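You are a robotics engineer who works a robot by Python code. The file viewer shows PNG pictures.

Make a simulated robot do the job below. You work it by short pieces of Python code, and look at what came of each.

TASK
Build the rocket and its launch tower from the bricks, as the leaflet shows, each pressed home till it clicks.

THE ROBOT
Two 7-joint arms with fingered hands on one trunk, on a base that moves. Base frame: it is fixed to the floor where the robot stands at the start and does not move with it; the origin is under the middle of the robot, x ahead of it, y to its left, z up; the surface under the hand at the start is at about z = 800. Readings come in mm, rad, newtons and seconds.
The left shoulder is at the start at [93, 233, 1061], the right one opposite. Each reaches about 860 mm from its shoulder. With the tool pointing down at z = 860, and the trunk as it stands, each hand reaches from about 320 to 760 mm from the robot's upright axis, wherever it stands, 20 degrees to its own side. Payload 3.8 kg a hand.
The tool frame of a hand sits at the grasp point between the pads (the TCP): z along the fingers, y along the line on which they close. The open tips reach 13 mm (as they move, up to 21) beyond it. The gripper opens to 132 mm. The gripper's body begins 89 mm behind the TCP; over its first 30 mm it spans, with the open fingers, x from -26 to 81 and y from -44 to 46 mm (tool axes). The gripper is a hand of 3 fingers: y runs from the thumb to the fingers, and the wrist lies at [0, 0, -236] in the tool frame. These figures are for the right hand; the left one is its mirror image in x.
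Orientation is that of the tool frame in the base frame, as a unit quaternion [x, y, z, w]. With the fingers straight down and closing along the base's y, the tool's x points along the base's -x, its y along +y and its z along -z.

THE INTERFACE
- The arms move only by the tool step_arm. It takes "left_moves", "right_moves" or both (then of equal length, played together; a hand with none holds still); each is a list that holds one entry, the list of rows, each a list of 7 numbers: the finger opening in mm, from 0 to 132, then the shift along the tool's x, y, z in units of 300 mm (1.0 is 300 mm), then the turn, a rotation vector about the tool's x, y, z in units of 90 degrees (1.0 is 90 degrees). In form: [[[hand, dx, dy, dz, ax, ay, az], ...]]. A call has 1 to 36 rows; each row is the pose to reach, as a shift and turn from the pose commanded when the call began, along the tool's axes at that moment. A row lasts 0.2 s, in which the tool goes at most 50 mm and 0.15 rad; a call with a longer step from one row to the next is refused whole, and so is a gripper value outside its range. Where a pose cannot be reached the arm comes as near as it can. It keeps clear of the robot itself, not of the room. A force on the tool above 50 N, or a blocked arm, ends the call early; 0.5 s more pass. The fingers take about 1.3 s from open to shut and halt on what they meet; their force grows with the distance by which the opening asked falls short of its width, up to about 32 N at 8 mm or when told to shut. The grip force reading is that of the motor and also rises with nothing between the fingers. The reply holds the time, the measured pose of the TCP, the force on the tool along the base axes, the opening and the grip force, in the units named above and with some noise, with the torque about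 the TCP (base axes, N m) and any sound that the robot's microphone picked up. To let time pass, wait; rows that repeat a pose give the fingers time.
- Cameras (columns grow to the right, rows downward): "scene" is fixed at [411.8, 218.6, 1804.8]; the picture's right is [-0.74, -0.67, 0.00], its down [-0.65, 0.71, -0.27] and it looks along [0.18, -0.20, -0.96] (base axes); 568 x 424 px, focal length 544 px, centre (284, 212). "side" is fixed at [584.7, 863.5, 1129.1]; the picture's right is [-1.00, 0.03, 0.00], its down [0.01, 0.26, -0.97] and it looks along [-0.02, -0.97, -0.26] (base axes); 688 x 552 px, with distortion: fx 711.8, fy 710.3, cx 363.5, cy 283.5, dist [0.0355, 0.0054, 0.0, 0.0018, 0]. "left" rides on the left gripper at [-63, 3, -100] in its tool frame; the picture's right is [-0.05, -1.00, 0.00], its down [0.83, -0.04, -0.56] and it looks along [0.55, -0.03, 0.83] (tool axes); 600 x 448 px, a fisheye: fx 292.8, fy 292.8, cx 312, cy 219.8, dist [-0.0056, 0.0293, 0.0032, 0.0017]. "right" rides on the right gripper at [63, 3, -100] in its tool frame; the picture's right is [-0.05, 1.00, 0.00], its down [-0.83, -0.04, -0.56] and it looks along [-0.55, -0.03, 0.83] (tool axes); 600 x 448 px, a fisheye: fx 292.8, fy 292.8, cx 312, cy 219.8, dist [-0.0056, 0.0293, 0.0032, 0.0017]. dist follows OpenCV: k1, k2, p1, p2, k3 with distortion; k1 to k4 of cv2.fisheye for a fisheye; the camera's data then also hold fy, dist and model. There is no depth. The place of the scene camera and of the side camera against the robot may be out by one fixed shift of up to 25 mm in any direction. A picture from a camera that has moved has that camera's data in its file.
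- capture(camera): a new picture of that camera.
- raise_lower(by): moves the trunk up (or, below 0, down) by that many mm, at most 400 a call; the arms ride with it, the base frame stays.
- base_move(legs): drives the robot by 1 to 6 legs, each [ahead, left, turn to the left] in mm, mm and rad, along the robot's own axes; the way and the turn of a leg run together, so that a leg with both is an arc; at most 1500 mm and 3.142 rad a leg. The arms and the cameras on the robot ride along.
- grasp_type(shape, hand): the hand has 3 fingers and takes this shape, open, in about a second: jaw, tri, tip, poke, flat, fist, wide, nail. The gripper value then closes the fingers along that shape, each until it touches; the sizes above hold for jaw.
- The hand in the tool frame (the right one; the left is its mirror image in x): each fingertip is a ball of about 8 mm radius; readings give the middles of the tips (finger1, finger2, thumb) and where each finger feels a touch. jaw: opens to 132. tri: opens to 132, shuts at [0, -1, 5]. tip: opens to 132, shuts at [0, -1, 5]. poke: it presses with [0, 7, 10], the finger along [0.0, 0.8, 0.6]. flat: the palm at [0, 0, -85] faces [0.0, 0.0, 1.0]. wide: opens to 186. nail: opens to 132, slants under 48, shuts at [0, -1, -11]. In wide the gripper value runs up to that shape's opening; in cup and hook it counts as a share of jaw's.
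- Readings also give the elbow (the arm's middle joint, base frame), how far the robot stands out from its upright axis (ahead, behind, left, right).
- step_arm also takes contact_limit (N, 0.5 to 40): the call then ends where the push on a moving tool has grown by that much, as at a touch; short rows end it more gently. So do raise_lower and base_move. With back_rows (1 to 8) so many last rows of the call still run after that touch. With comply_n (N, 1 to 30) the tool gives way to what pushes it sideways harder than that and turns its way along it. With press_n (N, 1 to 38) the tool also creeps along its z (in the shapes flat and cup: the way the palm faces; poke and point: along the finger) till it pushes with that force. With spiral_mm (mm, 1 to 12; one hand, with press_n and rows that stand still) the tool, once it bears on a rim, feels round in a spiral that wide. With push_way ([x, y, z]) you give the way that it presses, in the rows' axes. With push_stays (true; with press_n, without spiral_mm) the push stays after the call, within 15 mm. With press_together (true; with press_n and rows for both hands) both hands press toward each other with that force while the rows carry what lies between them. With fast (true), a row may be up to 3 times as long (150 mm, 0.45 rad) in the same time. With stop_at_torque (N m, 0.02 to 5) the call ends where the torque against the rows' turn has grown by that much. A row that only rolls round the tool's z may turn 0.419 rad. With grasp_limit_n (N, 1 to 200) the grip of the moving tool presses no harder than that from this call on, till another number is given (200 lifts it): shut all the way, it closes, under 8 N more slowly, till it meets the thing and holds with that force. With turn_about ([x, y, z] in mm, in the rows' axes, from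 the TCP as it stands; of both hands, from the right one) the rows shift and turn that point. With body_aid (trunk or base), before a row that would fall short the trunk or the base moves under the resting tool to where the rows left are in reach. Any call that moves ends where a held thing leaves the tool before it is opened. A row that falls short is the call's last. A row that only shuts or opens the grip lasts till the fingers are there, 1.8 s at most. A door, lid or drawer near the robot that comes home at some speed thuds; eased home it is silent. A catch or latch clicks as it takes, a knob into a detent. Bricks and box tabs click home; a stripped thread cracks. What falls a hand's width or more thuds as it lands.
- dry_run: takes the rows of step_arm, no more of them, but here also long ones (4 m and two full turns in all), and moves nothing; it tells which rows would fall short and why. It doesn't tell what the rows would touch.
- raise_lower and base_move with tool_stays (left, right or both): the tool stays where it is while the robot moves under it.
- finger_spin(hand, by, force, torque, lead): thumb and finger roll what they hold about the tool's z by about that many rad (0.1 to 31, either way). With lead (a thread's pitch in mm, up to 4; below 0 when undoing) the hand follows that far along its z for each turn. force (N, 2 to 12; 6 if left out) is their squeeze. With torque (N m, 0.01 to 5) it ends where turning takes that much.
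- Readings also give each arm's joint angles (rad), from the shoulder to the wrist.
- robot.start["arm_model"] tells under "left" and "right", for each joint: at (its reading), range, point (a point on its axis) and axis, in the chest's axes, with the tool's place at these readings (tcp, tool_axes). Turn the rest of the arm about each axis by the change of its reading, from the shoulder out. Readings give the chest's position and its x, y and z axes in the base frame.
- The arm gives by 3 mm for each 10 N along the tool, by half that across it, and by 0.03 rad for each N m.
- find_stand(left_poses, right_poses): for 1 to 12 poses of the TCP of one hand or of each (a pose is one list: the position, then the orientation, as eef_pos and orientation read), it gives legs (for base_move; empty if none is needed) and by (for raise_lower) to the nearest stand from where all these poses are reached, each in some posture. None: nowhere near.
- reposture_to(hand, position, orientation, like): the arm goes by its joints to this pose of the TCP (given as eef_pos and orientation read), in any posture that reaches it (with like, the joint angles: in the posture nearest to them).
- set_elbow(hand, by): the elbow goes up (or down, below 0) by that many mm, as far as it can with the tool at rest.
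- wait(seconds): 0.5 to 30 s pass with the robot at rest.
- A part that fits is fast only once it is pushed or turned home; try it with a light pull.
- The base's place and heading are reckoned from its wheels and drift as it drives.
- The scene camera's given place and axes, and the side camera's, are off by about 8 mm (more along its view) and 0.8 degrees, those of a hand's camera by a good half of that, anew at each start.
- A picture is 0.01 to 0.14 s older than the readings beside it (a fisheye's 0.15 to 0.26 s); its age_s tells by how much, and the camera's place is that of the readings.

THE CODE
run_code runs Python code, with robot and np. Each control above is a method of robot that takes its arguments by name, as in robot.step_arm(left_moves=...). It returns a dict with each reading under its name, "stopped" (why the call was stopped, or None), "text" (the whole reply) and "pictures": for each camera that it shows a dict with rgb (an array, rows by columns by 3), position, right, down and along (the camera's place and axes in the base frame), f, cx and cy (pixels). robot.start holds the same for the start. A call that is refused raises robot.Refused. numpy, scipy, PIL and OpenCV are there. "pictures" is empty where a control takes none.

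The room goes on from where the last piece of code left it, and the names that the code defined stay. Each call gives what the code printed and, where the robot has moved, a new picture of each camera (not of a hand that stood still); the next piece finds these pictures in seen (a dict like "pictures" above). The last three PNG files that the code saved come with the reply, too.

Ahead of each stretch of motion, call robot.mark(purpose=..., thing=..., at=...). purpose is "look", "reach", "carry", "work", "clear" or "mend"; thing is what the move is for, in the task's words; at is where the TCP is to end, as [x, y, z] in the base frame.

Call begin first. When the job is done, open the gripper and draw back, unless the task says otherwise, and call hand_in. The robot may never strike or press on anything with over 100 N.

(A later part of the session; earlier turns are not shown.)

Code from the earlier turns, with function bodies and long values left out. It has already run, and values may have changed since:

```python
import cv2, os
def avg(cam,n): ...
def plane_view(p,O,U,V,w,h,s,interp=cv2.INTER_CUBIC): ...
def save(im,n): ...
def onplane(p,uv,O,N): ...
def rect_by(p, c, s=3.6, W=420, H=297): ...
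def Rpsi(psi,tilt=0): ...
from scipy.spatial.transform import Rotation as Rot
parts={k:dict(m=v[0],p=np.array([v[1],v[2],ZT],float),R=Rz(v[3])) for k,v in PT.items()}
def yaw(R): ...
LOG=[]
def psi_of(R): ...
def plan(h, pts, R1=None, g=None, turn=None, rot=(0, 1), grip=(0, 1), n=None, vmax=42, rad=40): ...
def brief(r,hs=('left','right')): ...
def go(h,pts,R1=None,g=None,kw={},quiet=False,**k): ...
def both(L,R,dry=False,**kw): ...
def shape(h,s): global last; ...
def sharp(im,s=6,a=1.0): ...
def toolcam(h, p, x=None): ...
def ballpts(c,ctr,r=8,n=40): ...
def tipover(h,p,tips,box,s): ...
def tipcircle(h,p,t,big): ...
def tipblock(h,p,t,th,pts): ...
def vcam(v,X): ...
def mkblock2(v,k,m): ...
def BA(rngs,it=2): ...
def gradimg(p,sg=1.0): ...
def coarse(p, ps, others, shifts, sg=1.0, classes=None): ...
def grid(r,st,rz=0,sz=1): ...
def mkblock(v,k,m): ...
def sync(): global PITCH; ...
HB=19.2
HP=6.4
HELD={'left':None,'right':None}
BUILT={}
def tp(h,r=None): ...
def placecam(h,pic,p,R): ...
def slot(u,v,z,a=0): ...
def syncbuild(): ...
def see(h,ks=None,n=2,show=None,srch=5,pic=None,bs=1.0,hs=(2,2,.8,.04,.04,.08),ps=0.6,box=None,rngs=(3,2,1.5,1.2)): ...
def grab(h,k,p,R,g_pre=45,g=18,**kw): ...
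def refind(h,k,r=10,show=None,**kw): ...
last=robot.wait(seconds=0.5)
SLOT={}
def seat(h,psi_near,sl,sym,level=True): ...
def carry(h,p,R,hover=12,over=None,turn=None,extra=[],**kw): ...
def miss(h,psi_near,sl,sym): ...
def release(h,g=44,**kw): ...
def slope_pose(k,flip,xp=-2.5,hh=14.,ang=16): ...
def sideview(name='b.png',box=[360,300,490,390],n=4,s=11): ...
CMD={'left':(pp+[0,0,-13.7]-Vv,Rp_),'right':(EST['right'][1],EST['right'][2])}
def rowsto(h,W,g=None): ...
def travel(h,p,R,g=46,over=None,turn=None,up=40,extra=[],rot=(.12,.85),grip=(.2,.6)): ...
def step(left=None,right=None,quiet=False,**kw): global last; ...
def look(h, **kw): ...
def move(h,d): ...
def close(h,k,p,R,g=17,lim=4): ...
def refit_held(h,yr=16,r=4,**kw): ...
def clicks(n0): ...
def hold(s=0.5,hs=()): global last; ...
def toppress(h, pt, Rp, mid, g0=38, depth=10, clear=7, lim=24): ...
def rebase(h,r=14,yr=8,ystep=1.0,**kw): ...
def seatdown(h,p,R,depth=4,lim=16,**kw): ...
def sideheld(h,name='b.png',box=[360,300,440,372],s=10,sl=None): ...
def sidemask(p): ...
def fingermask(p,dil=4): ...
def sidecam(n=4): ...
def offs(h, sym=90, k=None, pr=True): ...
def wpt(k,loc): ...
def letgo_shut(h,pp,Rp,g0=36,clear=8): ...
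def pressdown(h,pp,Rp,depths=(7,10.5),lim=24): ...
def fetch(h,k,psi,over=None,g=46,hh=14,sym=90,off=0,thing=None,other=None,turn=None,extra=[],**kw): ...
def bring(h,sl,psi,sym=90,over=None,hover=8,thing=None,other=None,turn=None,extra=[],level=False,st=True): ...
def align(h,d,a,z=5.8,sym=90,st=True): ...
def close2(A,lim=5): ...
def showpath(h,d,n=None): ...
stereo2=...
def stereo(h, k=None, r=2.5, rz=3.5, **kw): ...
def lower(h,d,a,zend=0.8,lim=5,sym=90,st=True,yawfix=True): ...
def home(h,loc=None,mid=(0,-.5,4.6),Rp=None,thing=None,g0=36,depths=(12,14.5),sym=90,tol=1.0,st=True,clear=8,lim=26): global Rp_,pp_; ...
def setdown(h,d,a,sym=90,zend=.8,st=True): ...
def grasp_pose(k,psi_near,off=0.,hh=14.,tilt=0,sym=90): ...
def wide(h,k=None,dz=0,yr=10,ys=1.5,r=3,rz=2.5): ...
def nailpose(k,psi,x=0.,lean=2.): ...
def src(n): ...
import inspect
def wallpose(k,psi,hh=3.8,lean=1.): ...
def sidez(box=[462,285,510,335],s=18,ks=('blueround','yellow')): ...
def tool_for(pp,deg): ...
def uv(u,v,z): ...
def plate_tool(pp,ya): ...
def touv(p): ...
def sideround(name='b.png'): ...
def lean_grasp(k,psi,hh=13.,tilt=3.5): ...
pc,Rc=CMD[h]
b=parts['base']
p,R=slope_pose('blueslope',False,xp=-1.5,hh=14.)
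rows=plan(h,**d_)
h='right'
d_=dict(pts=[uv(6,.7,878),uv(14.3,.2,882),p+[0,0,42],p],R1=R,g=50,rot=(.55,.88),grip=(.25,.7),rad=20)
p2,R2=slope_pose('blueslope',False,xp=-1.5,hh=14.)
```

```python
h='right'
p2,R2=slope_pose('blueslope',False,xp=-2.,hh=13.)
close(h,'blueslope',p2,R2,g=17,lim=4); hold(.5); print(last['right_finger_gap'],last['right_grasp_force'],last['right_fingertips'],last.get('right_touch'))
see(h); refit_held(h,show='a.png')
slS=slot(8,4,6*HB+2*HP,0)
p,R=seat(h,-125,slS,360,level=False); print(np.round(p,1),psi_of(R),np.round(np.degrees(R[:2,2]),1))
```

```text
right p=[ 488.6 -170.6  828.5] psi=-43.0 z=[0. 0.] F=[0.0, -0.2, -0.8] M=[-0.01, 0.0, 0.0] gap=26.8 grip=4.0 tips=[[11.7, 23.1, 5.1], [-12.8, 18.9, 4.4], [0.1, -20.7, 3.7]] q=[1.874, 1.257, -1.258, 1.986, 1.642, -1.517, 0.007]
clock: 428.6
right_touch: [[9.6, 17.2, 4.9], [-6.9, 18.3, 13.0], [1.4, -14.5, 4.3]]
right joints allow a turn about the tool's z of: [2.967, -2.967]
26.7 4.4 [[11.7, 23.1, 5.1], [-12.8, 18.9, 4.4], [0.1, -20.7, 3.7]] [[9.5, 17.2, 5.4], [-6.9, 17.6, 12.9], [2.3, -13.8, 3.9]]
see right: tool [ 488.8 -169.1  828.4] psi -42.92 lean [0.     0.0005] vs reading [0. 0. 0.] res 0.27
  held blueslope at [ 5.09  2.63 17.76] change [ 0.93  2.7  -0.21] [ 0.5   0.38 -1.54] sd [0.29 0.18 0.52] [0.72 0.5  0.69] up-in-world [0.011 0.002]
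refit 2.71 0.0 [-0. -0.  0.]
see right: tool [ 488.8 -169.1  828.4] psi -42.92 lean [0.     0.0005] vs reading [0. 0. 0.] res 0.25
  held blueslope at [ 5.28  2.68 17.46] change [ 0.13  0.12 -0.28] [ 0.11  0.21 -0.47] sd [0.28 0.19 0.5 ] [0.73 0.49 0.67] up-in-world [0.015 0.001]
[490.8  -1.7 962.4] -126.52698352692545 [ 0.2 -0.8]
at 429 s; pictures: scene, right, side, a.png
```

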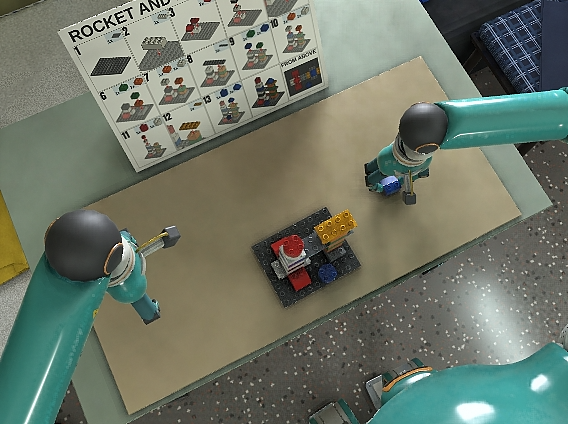

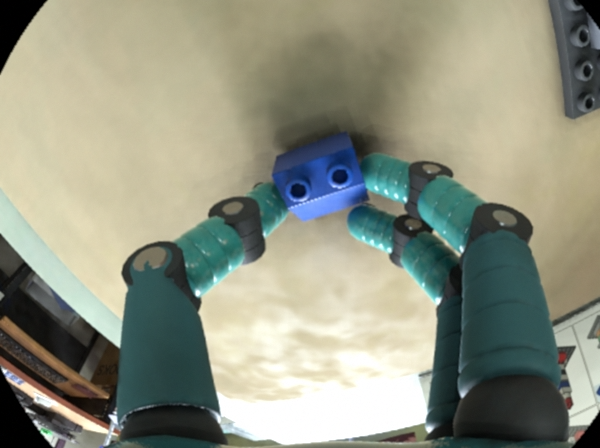

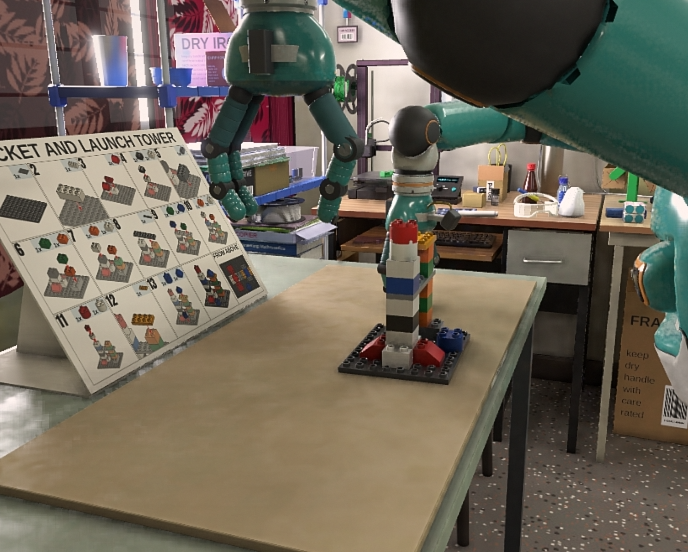

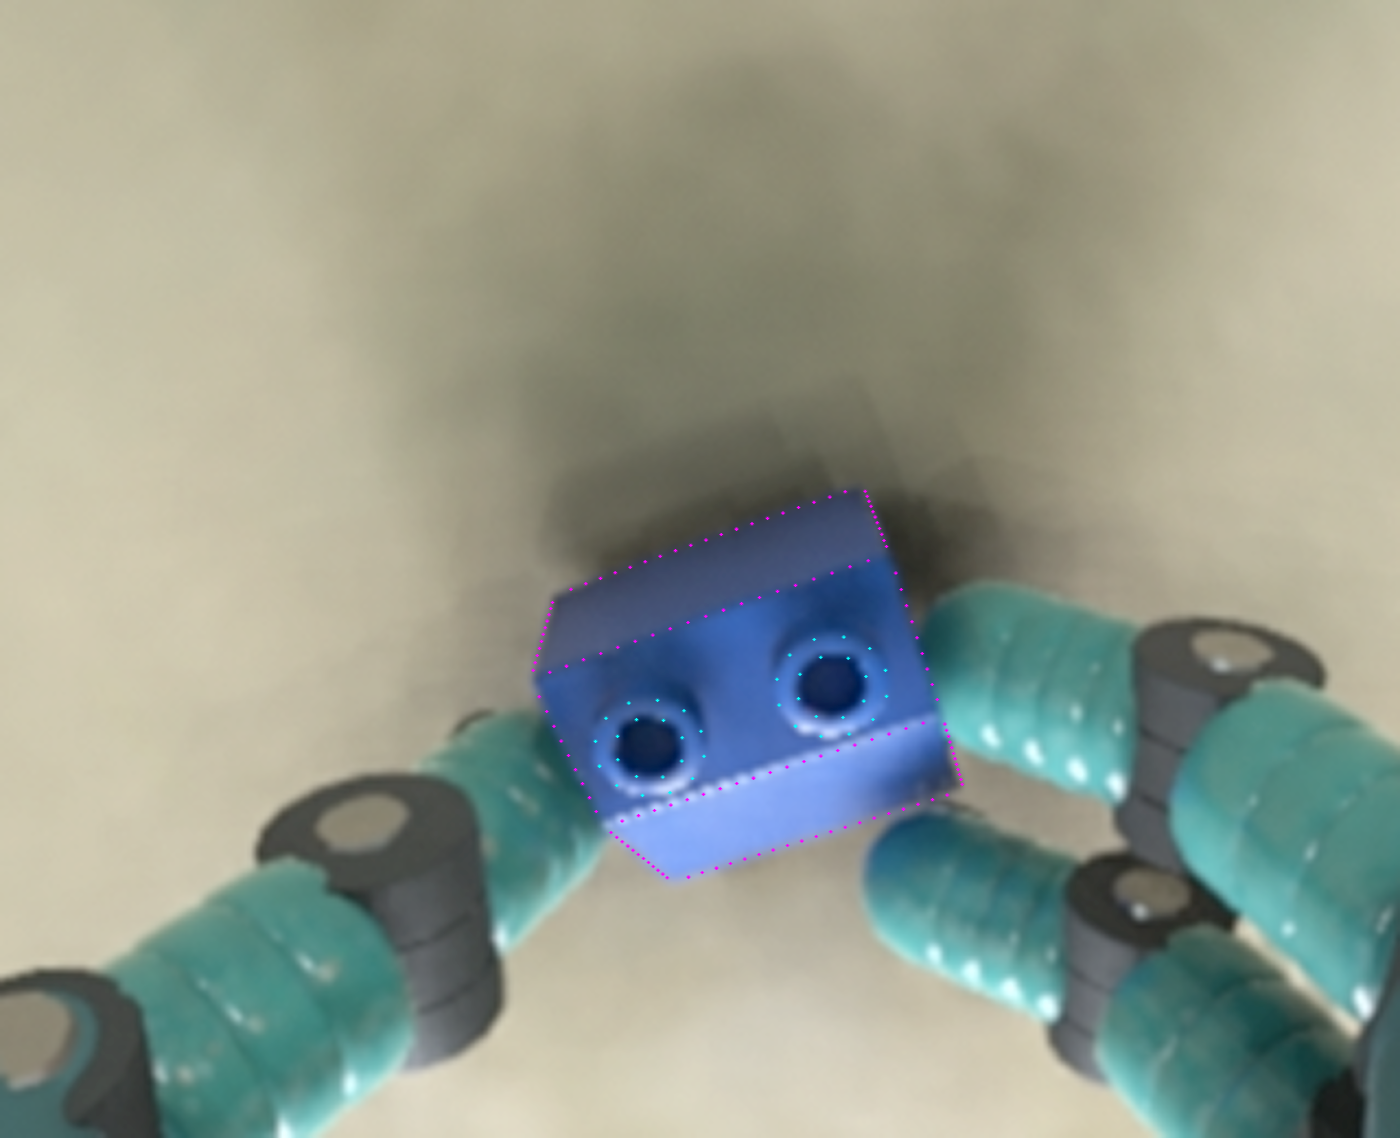

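```python
h='right'; pc,Rc=CMD[h]
robot.mark(purpose='carry',thing='blue slope',at=[float(v) for v in p+[0,0,3.3]])
step(right=rowsto(h,[(pc+[0,0,z],Rc) for z in (4,12,20)])); hold(.6)
print(last['right_finger_gap'],last['right_grasp_force'],last['right_fingertips'],last.get('right_touch'))
look(h); refit_held(h,show='a.png')
```

```text
right p=[ 488.  -169.4  847.6] psi=-43.0 z=[0. 0.] F=[0.8, 0.4, -0.2] M=[0.0, -0.01, -0.04] gap=26.7 grip=3.8 tips=[[11.7, 23.1, 5.1], [-12.8, 18.9, 4.4], [0.1, -20.7, 3.7]] q=[1.904, 1.267, -1.234, 1.984, 1.679, -1.553, 0.005]
clock: 430.1
right_touch: [[10.3, 16.6, 5.0], [-7.1, 17.0, 12.9], [2.0, -14.1, 3.8]]
right joints allow a turn about the tool's z of: [2.967, -2.967]
26.7 3.8 [[11.7, 23.1, 5.1], [-12.8, 18.9, 4.4], [0.1, -20.7, 3.7]] [[10.0, 17.3, 5.2], [-7.5, 16.7, 12.8], [2.4, -13.4, 3.9]]
see right: tool [ 488.3 -168.8  848.3] psi -42.99 lean [0.0001 0.0004] vs reading [0. 0. 0.] res 0.21
  held blueslope at [ 5.17  2.47 17.7 ] change [-0.07 -0.14  0.21] [ 0.2  -0.24 -0.24] sd [0.24 0.18 0.46] [0.68 0.45 0.59] up-in-world [0.014 0.006]
  vs commanded [ 1.1  0.  -0.2] [ 0.02 -0.   -0.23]
refit 3.17 0.0 [-0. -0.  0.]
see right: tool [ 488.3 -168.8  848.3] psi -42.99 lean [0.0001 0.0004] vs reading [0. 0. 0.] res 0.24
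  held blueslope at [ 5.1   2.46 17.83] change [-0.05 -0.02  0.12] [ 0.02 -0.05  0.09] sd [0.24 0.17 0.47] [0.68 0.45 0.59] up-in-world [0.014 0.007]
at 431 s; pictures: scene, right, side, a.png
```

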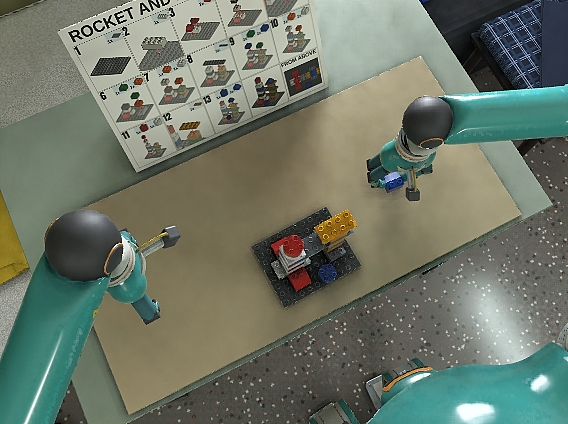

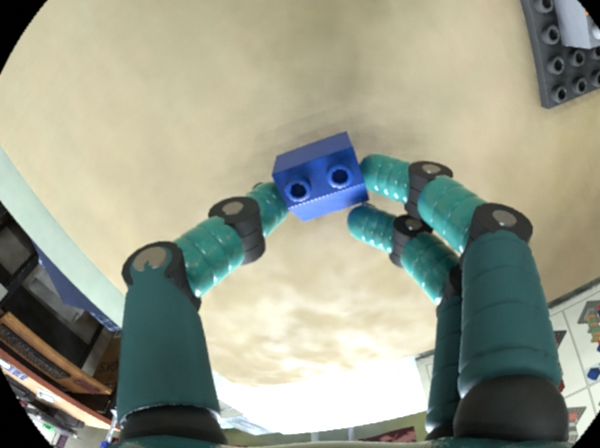

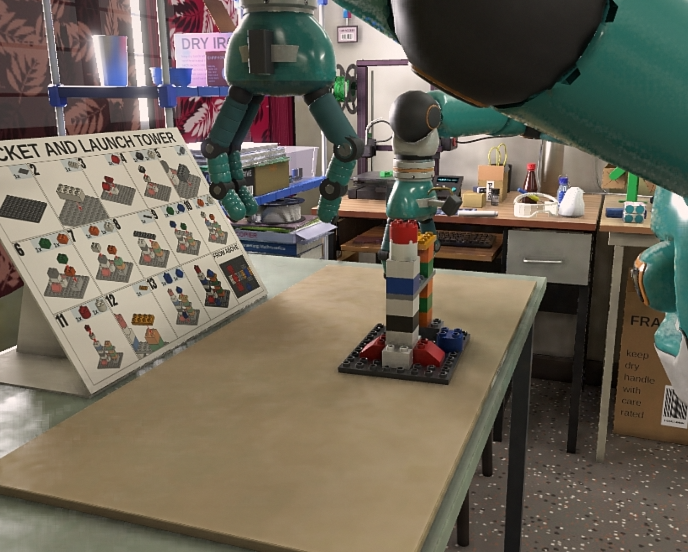

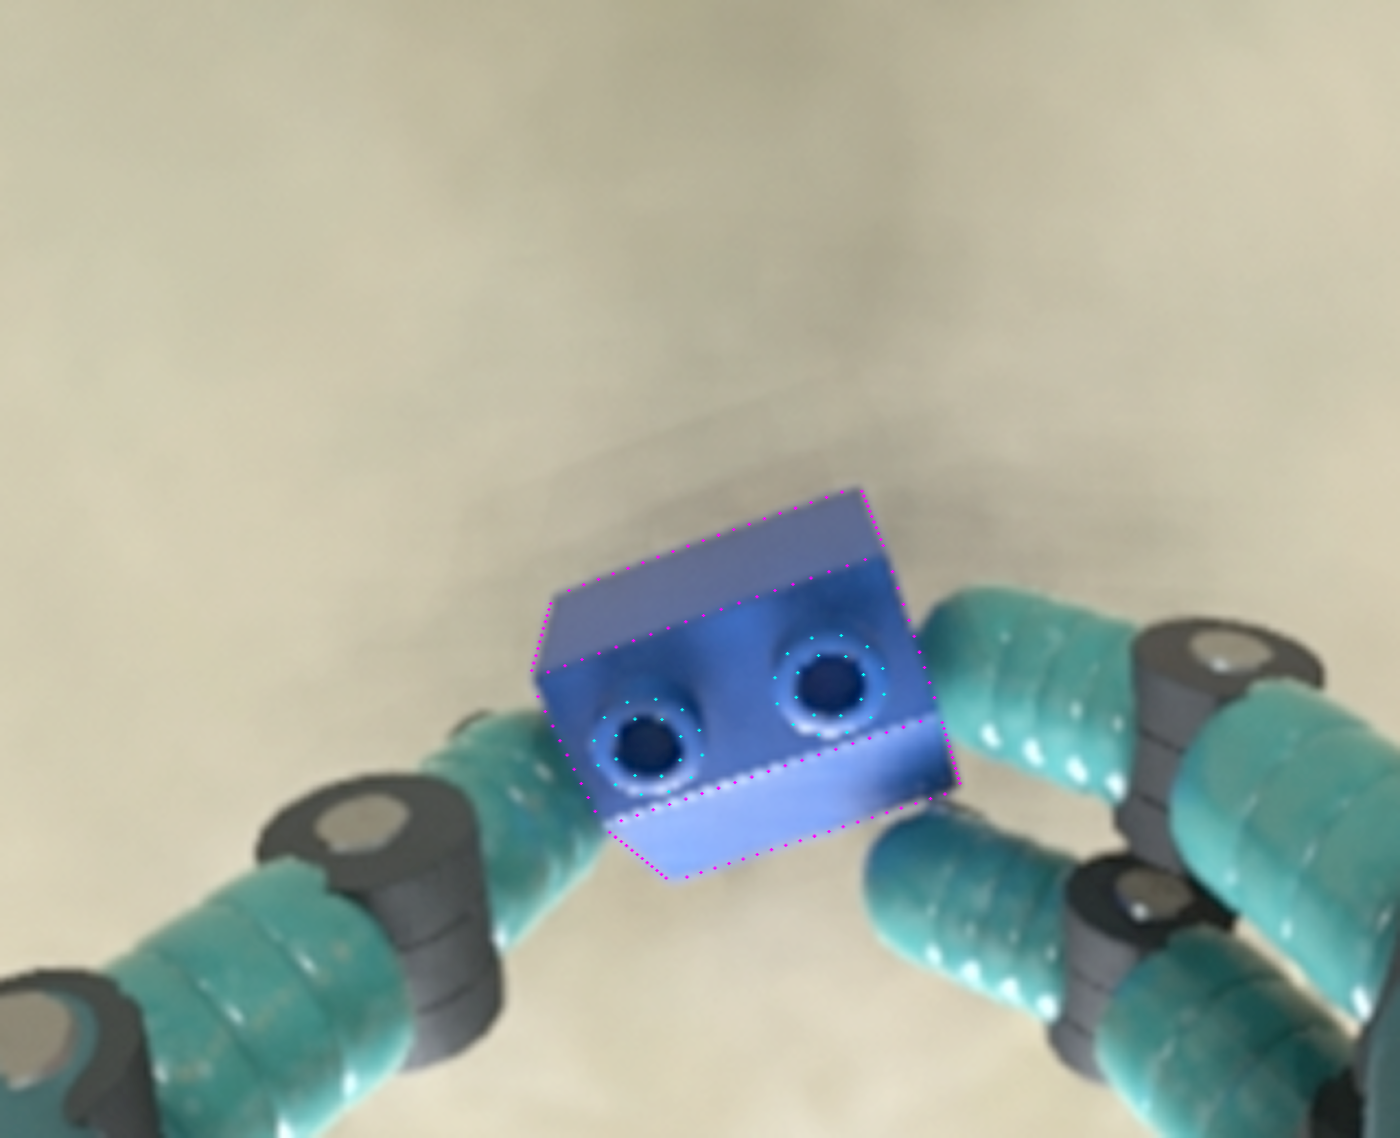

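```python
h='right'; pc,Rc=CMD[h]
p,R=seat(h,-125,slS,360,level=False); print(np.round(p,1),psi_of(R))
d_=dict(pts=[np.array([489.,-125,975]),p+[0,-8,30],p+[0,0,18],p+[0,0,9]],R1=R,rot=(0,.8),rad=40)
showpath(h,d_)
robot.mark(purpose='carry',thing='blue slope',at=[float(v) for v in p+[0,0,3.3]])
move(h,d_); hold(.6); print(last['right_finger_gap'],last['right_grasp_force'],last.get('right_touch'),last['right_mean force'])
look(h); stereo2(h); d,a=offs(h,360)
```

```text
[491.   -1.7 962.7] -126.67298238559849
[ 488.3 -166.5  855.2] 17 -46
[ 488.4 -161.1  870.6] 17 -52
[ 488.5 -154.6  889.5] 17 -60
[ 488.6 -148.   908.4] 17 -68
[ 488.7 -141.5  927.3] 17 -76
[ 488.9 -134.4  945.9] 17 -84
[ 489.  -123.2  962.4] 17 -92
[ 489.3 -107.3  974.2] 17 -100
[489.6 -88.4 980.5] 17 -108
[490.  -68.7 983.7] 17 -116
[490.3 -48.9 986.7] 17 -124
[490.6 -29.1 989.2] 17 -127
[490.9  -9.2 988.8] 17 -127
[491.   -1.9 977.2] 17 -127
[491.   -1.7 971.7] 17 -127
right p=[489.2  -2.4 971.2] psi=-126.5 z=[ 0.01  -0.011] F=[0.7, -0.2, 0.5] M=[-0.01, 0.01, 0.0] gap=26.7 grip=4.4 tips=[[11.7, 23.1, 5.1], [-12.8, 18.9, 4.4], [0.1, -20.7, 3.7]] q=[2.346, 0.899, -1.29, 1.874, 1.948, -1.651, 1.829]
clock: 434.0
right_touch: [[10.3, 16.9, 4.7], -, [2.6, -14.0, 4.2]]
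right joints allow a turn about the tool's z of: [1.222, -4.887]
26.7 4.4 [[9.5, 17.4, 4.1], None, [2.7, -14.3, 4.2]] [-0.05, -0.52, -0.18]
see right: tool [489.2  -2.1 972.2] psi -126.55 lean [ 0.0137 -0.0127] vs reading [-0.7  0.7  0.1] res 0.34
  base [ 512.03   45.29 -108.45] moved [ 0.73 -0.75  0.07]
  held blueslope at [ 5.19  2.54 18.05] change [-0.    0.13  0.25] [ 0.11  0.37 -0.25] sd [0.26 0.18 0.49] [0.74 0.48 0.62] up-in-world [-0.007 -0.007]
  vs commanded [-1.8 -0.4  0.4] [ 0.02 -0.27  0.13]
  stereo: in hand [ 5.54  2.59 17.49] points [140, 74] sd [0.14 0.13 0.25] [0.5 0.6 0.5]
blueslope: off u 0.08 v -2.19 z 9.81 yaw 0.32 tilt [ 0.7 -0.2]
at 435 s; pictures: scene, right, side, a.png
```

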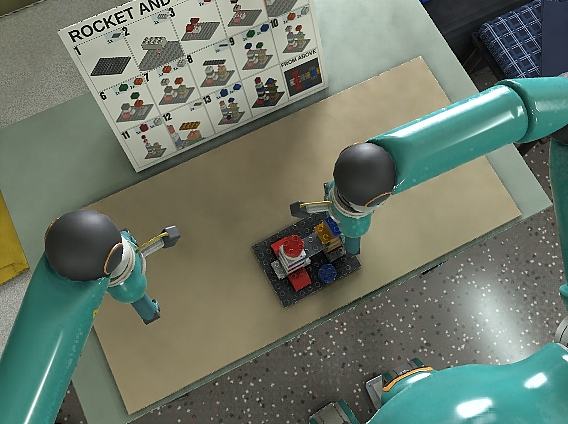

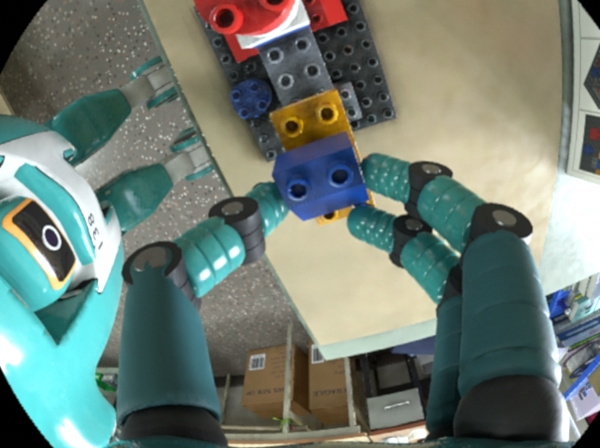

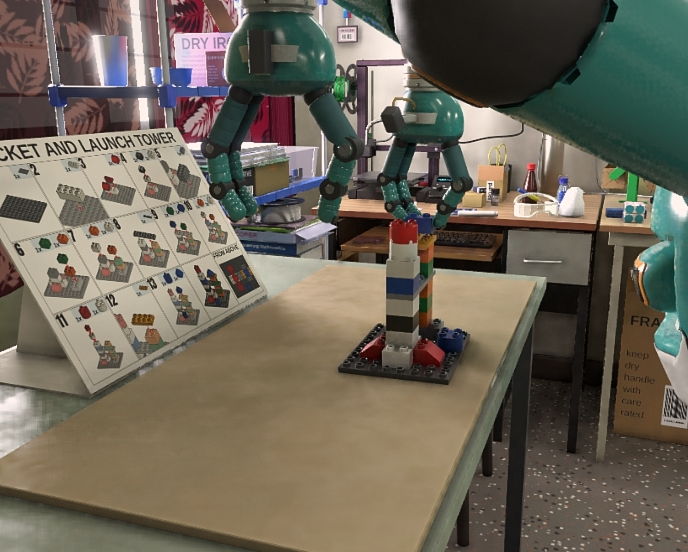

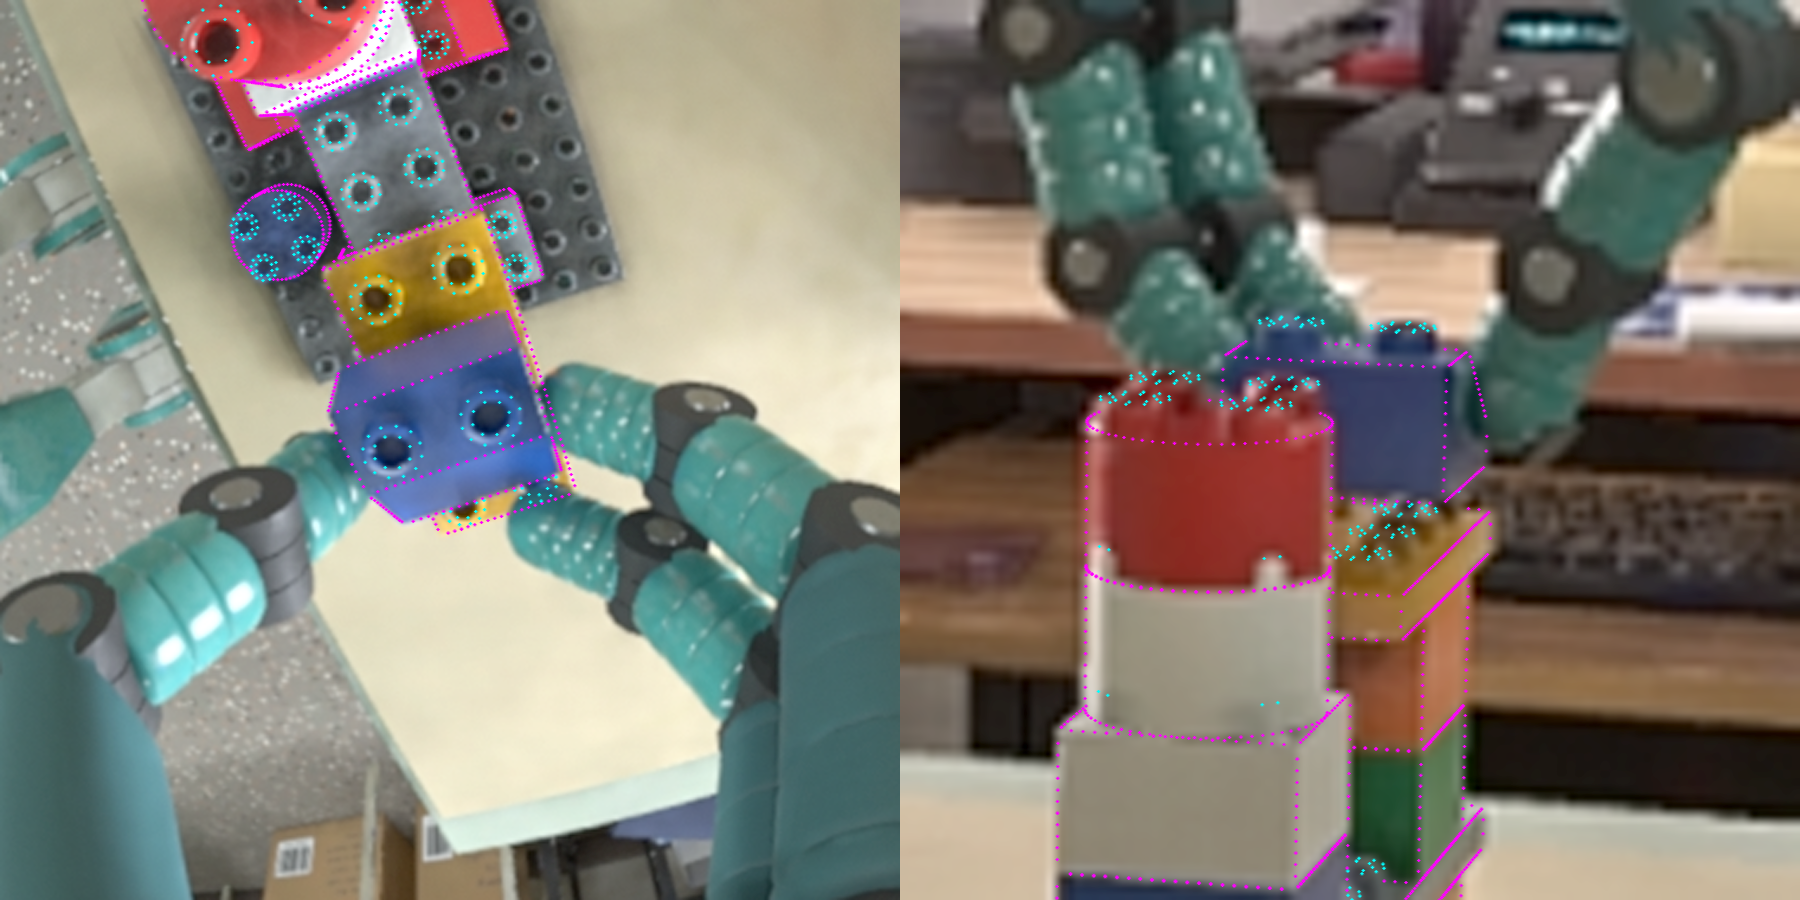

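```python
h='right'
d,a=setdown(h,d,a,sym=360,zend=1.6,st=True)
print(last['right_mean force'],last['right_finger_gap'],last['right_fingertips'],last.get('right_touch'))
see(h); stereo2(h); d,a=offs(h,360)
```

```text
right p=[490.9  -2.6 968.6] psi=-126.5 z=[ 0.01  -0.011] F=[-0.3, -0.1, 0.4] M=[-0.01, 0.0, 0.0] gap=26.7 grip=4.2 tips=[[11.7, 23.1, 5.1], [-12.8, 18.9, 4.4], [0.1, -20.7, 3.7]] q=[2.339, 0.897, -1.292, 1.874, 1.941, -1.646, 1.826]
clock: 435.8
left_mean force: [0.12, 0.09, 0.16]
right_mean force: [-0.08, 0.2, -0.36]
right_touch: [[9.9, 17.0, 5.1], -, [2.1, -14.1, 3.7]]
see right: tool [491.1  -2.7 968.3] psi -126.58 lean [ 0.0127 -0.0128] vs reading [-0.   0.   0.2] res 0.36
  base [ 512.06   45.26 -108.46] moved [ 0.03 -0.03 -0.01]
  held blueslope at [ 5.3   2.51 17.9 ] change [-0.21 -0.09  0.4 ] [-0.01 -0.12  0.13] sd [0.27 0.19 0.5 ] [0.79 0.48 0.62] up-in-world [-0.005 -0.009]
  vs commanded [ 0.2 -0.1  0.2] [-0.01  0.06 -0.03]
  stereo: in hand [ 5.58  2.67 17.44] points [136, 89] sd [0.13 0.12 0.22] [0.5 0.6 0.5]
blueslope: off u 0.05 v -0.18 z 5.99 yaw -0.19 tilt [ 0.7 -0.3]
right p=[492.4  -2.8 965.4] psi=-126.5 z=[ 0.01  -0.011] F=[-0.1, -0.8, 1.2] M=[-0.02, 0.02, -0.04] gap=27.6 grip=3.1 tips=[[11.7, 23.1, 5.1], [-12.8, 18.9, 4.4], [0.1, -20.7, 3.7]] q=[2.332, 0.897, -1.295, 1.88, 1.934, -1.641, 1.829]
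clock: 437.8
left_mean force: [0.43, -0.01, 0.02]
right_mean force: [0.08, -0.47, 1.7]
right_touch: [[10.5, 16.8, 4.4], [-7.3, 16.8, 14.0], [1.9, -13.7, 4.2]]
see right: tool [491.4  -3.1 964.7] psi -126.50 lean [ 0.0133 -0.0132] vs reading [-0.2 -0.  -0.4] res 0.33
  base [ 512.25   45.28 -108.52] moved [ 0.18  0.02 -0.06]
  held blueslope at [ 5.07  2.51 17.56] change [-0.37 -0.14  0.06] [-0.11 -0.73 -0.43] sd [0.26 0.18 0.48] [0.77 0.48 0.6 ] up-in-world [-0.003  0.002]
  stereo: in hand [ 5.5   2.62 16.81] points [137, 88] sd [0.13 0.13 0.23] [0.5 0.6 0.5]
blueslope: off u 0.42 v 0.10 z 3.05 yaw 0.40 tilt [ 0.1 -0.3]
[0.08, -0.47, 1.7] 27.6 [[11.7, 23.1, 5.1], [-12.8, 18.9, 4.4], [0.1, -20.7, 3.7]] [[10.5, 16.8, 4.4], [-7.3, 16.8, 14.0], [1.9, -13.7, 4.2]]
see right: tool [491.5  -3.1 964.7] psi -126.50 lean [ 0.0133 -0.0132] vs reading [-0.1 -0.  -0.4] res 0.35
  base [ 512.34   45.28 -108.53] moved [ 0.09  0.   -0.01]
  held blueslope at [ 5.28  2.55 17.18] change [-0.2  -0.06  0.36] [ 0.05 -0.11  0.01] sd [0.27 0.19 0.49] [0.76 0.47 0.61] up-in-world [-0.004  0.002]
  stereo: in hand [ 5.5   2.62 16.82] points [139, 89] sd [0.13 0.13 0.22] [0.5 0.6 0.5]
blueslope: off u 0.40 v 0.10 z 3.05 yaw 0.36 tilt [ 0.1 -0.3]
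at 438 s; pictures: scene, right, side, a.png
```

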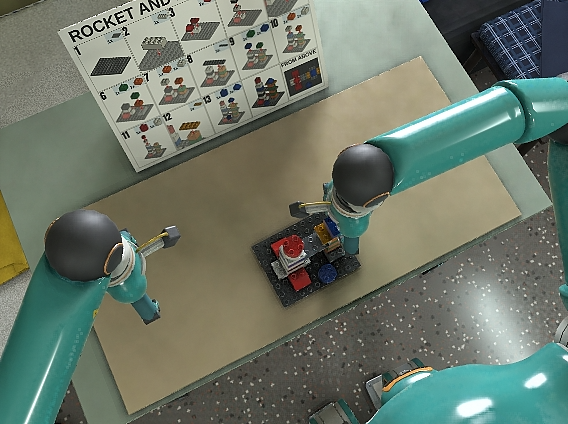

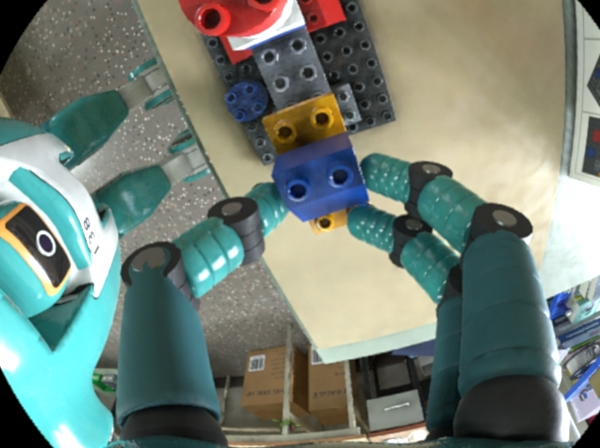

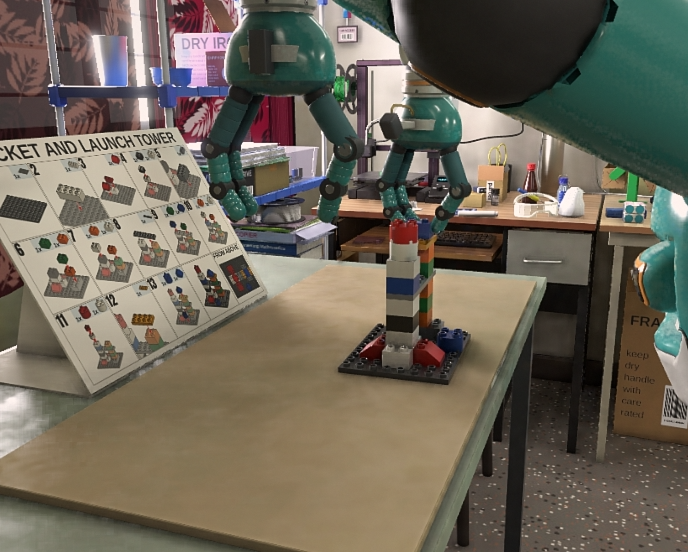

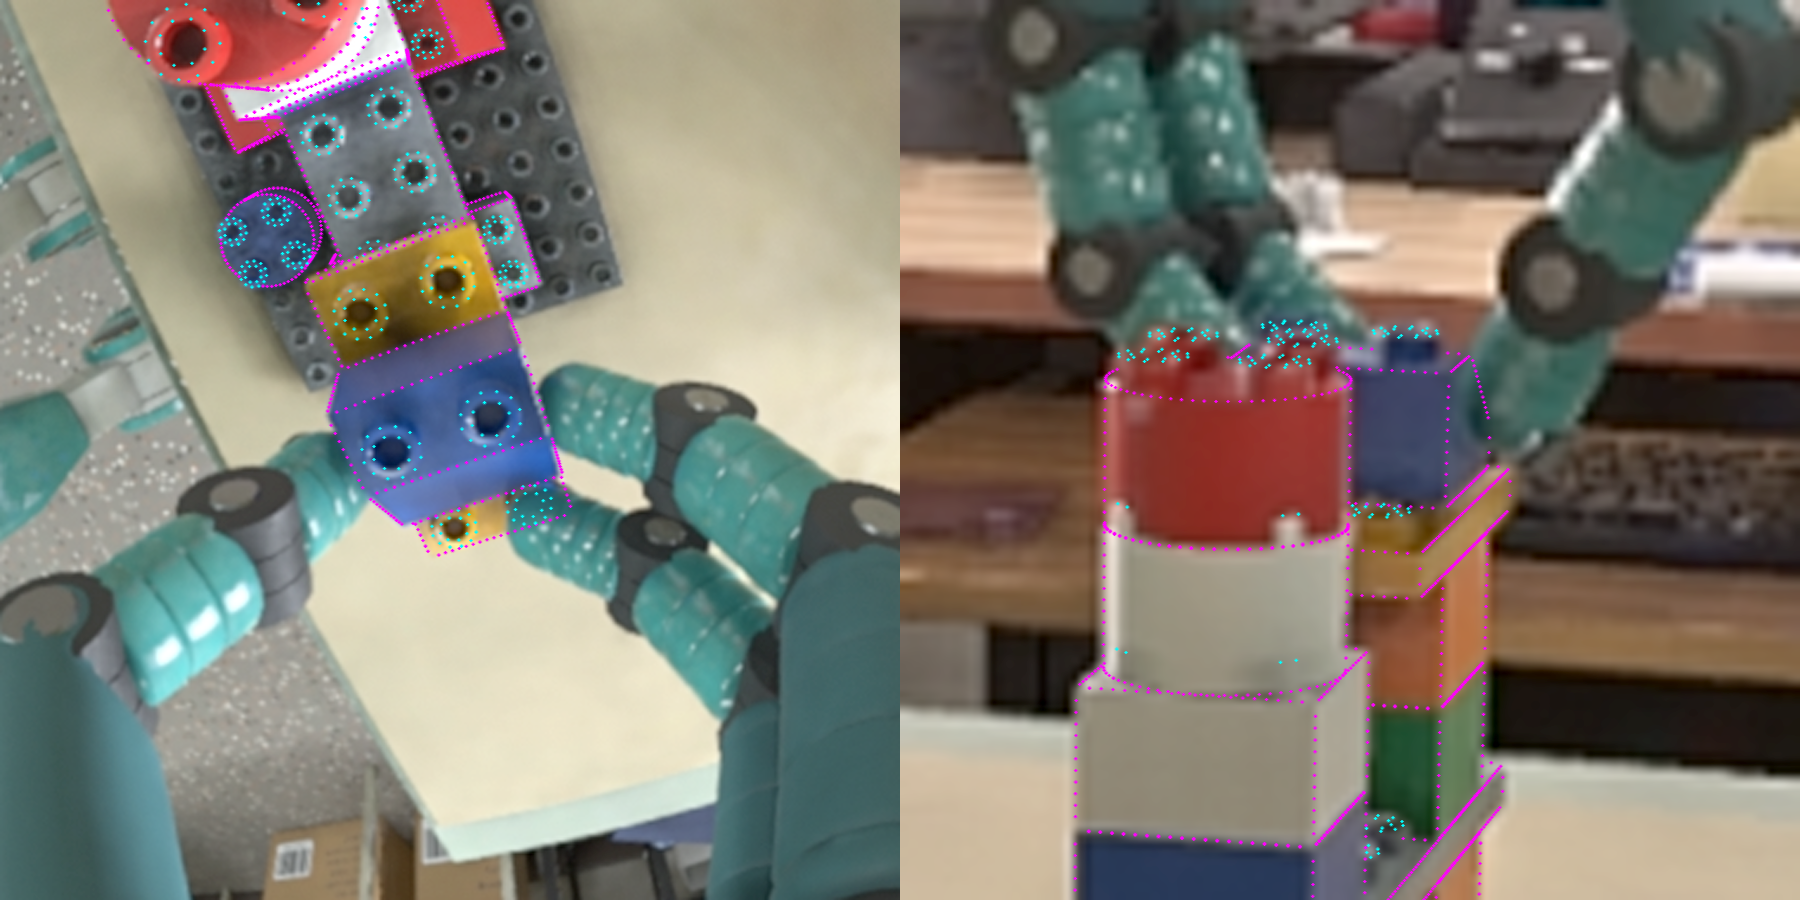

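```python
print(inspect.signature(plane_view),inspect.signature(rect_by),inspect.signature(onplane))
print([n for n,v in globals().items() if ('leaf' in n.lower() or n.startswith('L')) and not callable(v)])
sp=np.asarray(avg('side',24)['rgb']).astype(np.float32); sc_=np.asarray(avg('scene',24)['rgb']).astype(np.float32)
# the FROM ABOVE plate (10 x 8) gives each picture's local map of the sheet
def loc(P,org): return np.float32([[org[0]+(x+.5)/9-.5,org[1]+(y+.5)/9-.5] for x,y in P])
A=loc([(552,292),(762,207),(917,487),(722,597)],(158,232)); B=loc([(713,207),(1011,70),(1055,292),(766,417)],(205,50))
D=np.float32([[760,330],[1060,330],[1060,570],[760,570]]); ims=[]
for im,S in ((sp,A),(sc_,B)):
    M,_=cv2.estimateAffine2D(S,D,method=cv2.LMEDS); w=cv2.warpAffine(im,M,(1100,680),flags=cv2.INTER_LANCZOS4)
    w=np.clip(w,0,255); w=w+1.0*(w-cv2.GaussianBlur(w,(0,0),7)); ims.append((255*(np.clip(w,0,255)/255.)**.6).astype(np.uint8)[120:660])
save(cv2.resize(np.vstack(ims),None,fx=1.4,fy=1.4),'a.png')
```

```text
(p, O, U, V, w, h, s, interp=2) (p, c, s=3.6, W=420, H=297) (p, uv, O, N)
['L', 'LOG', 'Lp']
at 438 s; pictures: a.png
```

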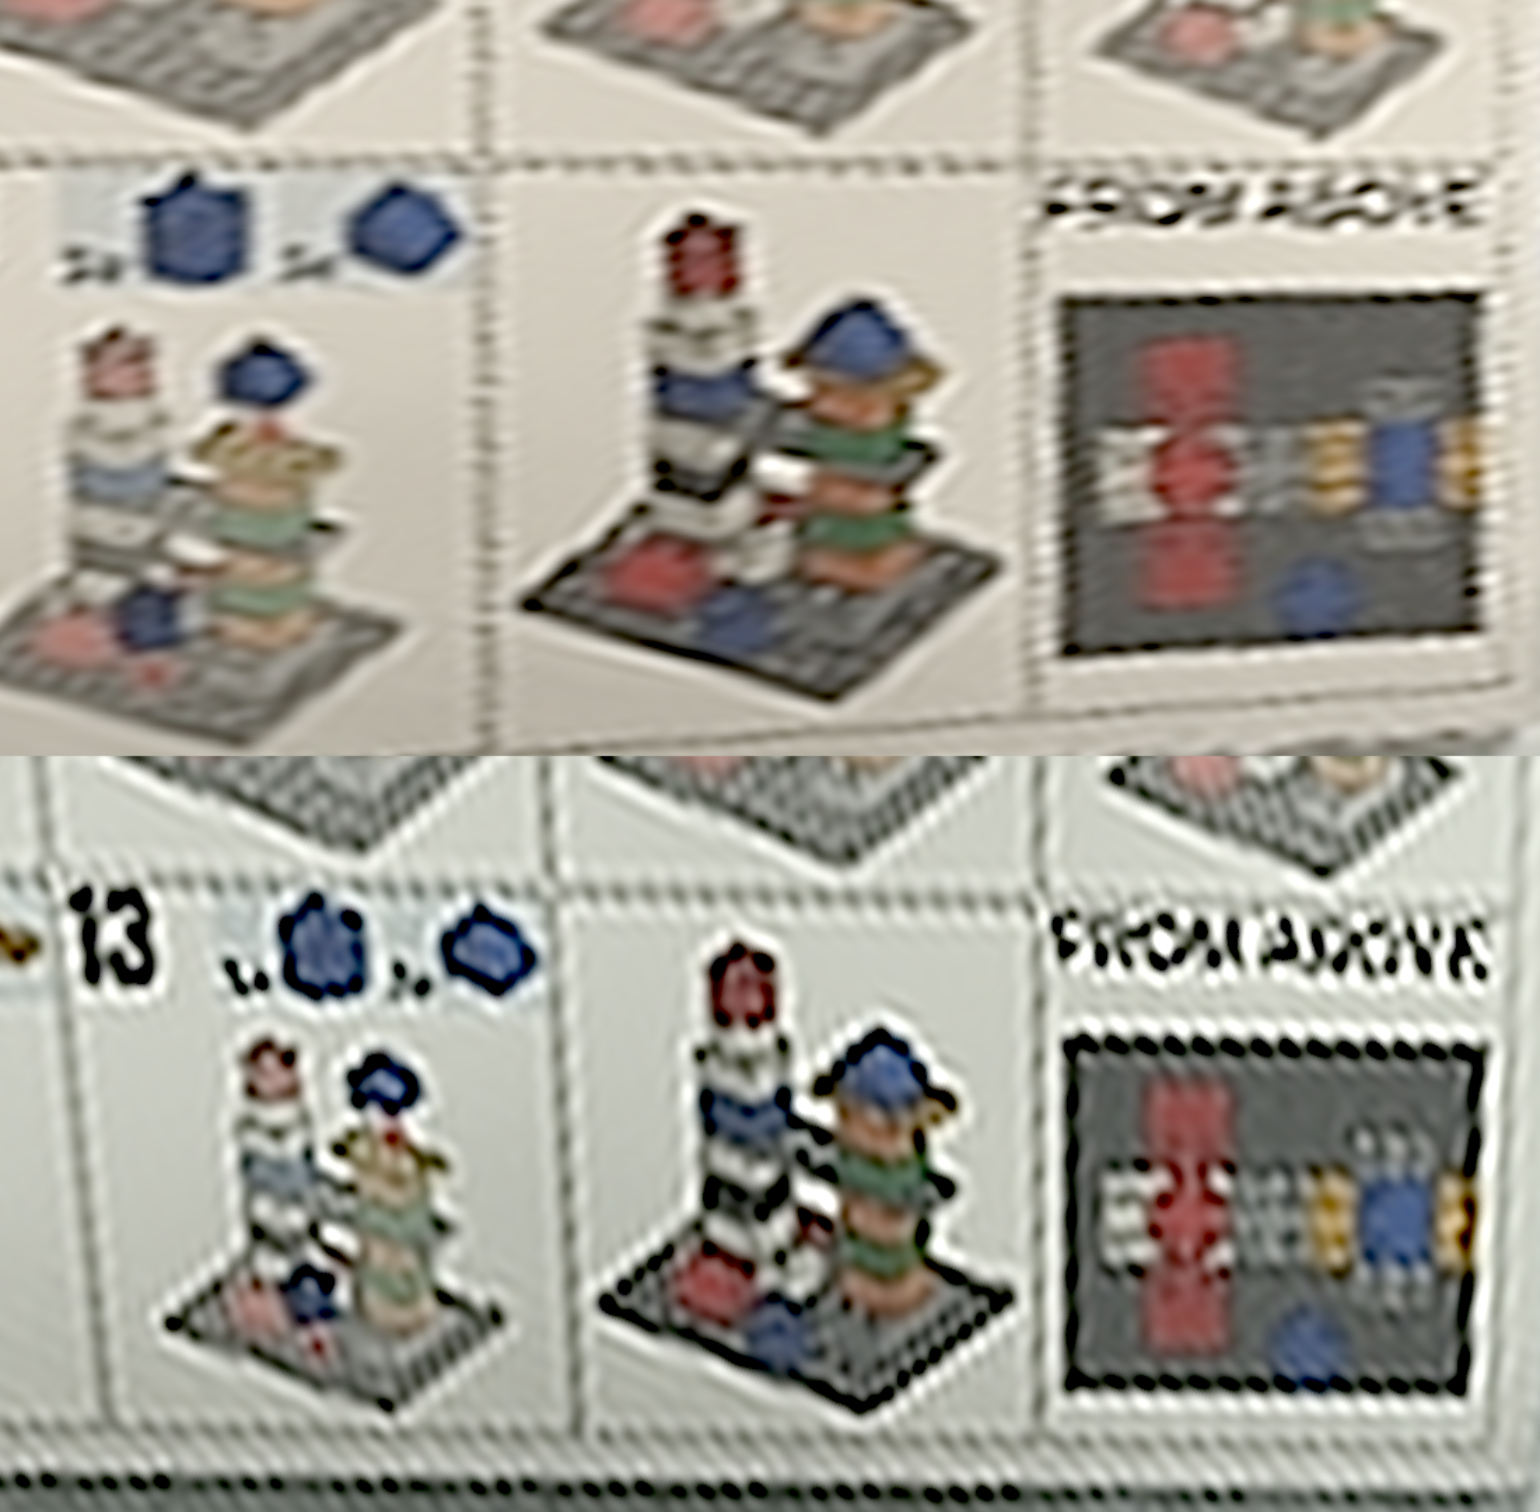

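```python
h='right'; n0=len(LOG); pc,Rc=CMD[h]; pa=tp(h)[0]
BUILT['blueslope']=SLOT[h]; HELD[h]=None; syncbuild()
Rp=Rpsi(yaw(parts['blueslope']['R'])-53); mid=np.array([6,-.3,4.6])
pp=wpt('blueslope',[-4.5,0,HB+4.2])+[0,0,8]-Rp@mid; print(np.round(pp,1),psi_of(Rp))
robot.mark(purpose='work',thing='blue slope',at=[float(v) for v in pp])
rv=Rot.from_matrix(Rc.T@Rp).as_rotvec(); Rf=lambda f:Rc@Rot.from_rotvec(f*rv).as_matrix()
rows=rowsto(h,[(pa,Rc)],g=38)+rowsto(h,[(pa+[0,0,7],Rc),(pa+[0,0,19],Rc)],g=38)
for f,z,g in ((.2,10,38),(.43,12,28),(.66,11,16),(.88,10,6),(1,8,0)):
    rows+=rowsto(h,[(np.r_[((1-f)*pa+f*pp)[:2],pp[2]+z],Rf(f))],g=g)
step(right=rows,grasp_limit_n=5); hold(.6); look(h,show='a.png')
q=parts['blueslope']; pt,Rt=tp(h); print([np.round(q['R'].T@(pt+Rt@np.array(t)-q['p']),1) for t in last['right_fingertips']],last['right_fingertips'])
```

```text
[493.    2.1 980.9] -161.5289381639323
right p=[494.2   2.6 989.5] psi=-161.4 z=[-0.006 -0.003] F=[-0.2, -0.1, 0.1] M=[0.01, 0.0, -0.01] gap=8.2 grip=0.0 tips=[[12.4, 10.8, 4.2], [-11.8, 11.6, 5.3], [0.5, -14.0, 4.1]] q=[2.431, 0.895, -1.354, 1.817, 2.021, -1.632, 2.388]
clock: 440.5
right joints allow a turn about the tool's z of: [0.698, -5.411]
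see right: tool [494.1   2.1 990.2] psi -161.19 lean [-0.0042 -0.0056] vs reading [-0.3  0.   0.4] res 0.33
  base [ 512.62   45.24 -108.5 ] moved [ 0.28 -0.04  0.03]
  vs commanded [1.1 0.  1.3] [-0.32  0.24  0.34]
[array([-4.9,  7.9, 40.1]), array([  9.9, -10.9,  40.9]), array([-5.9, -7.5, 41.5])] [[11.8, 4.0, 5.2], [-12.2, 4.4, 4.5], [0.1, -6.1, 3.8]]
at 441 s; pictures: scene, right, side, a.png
```

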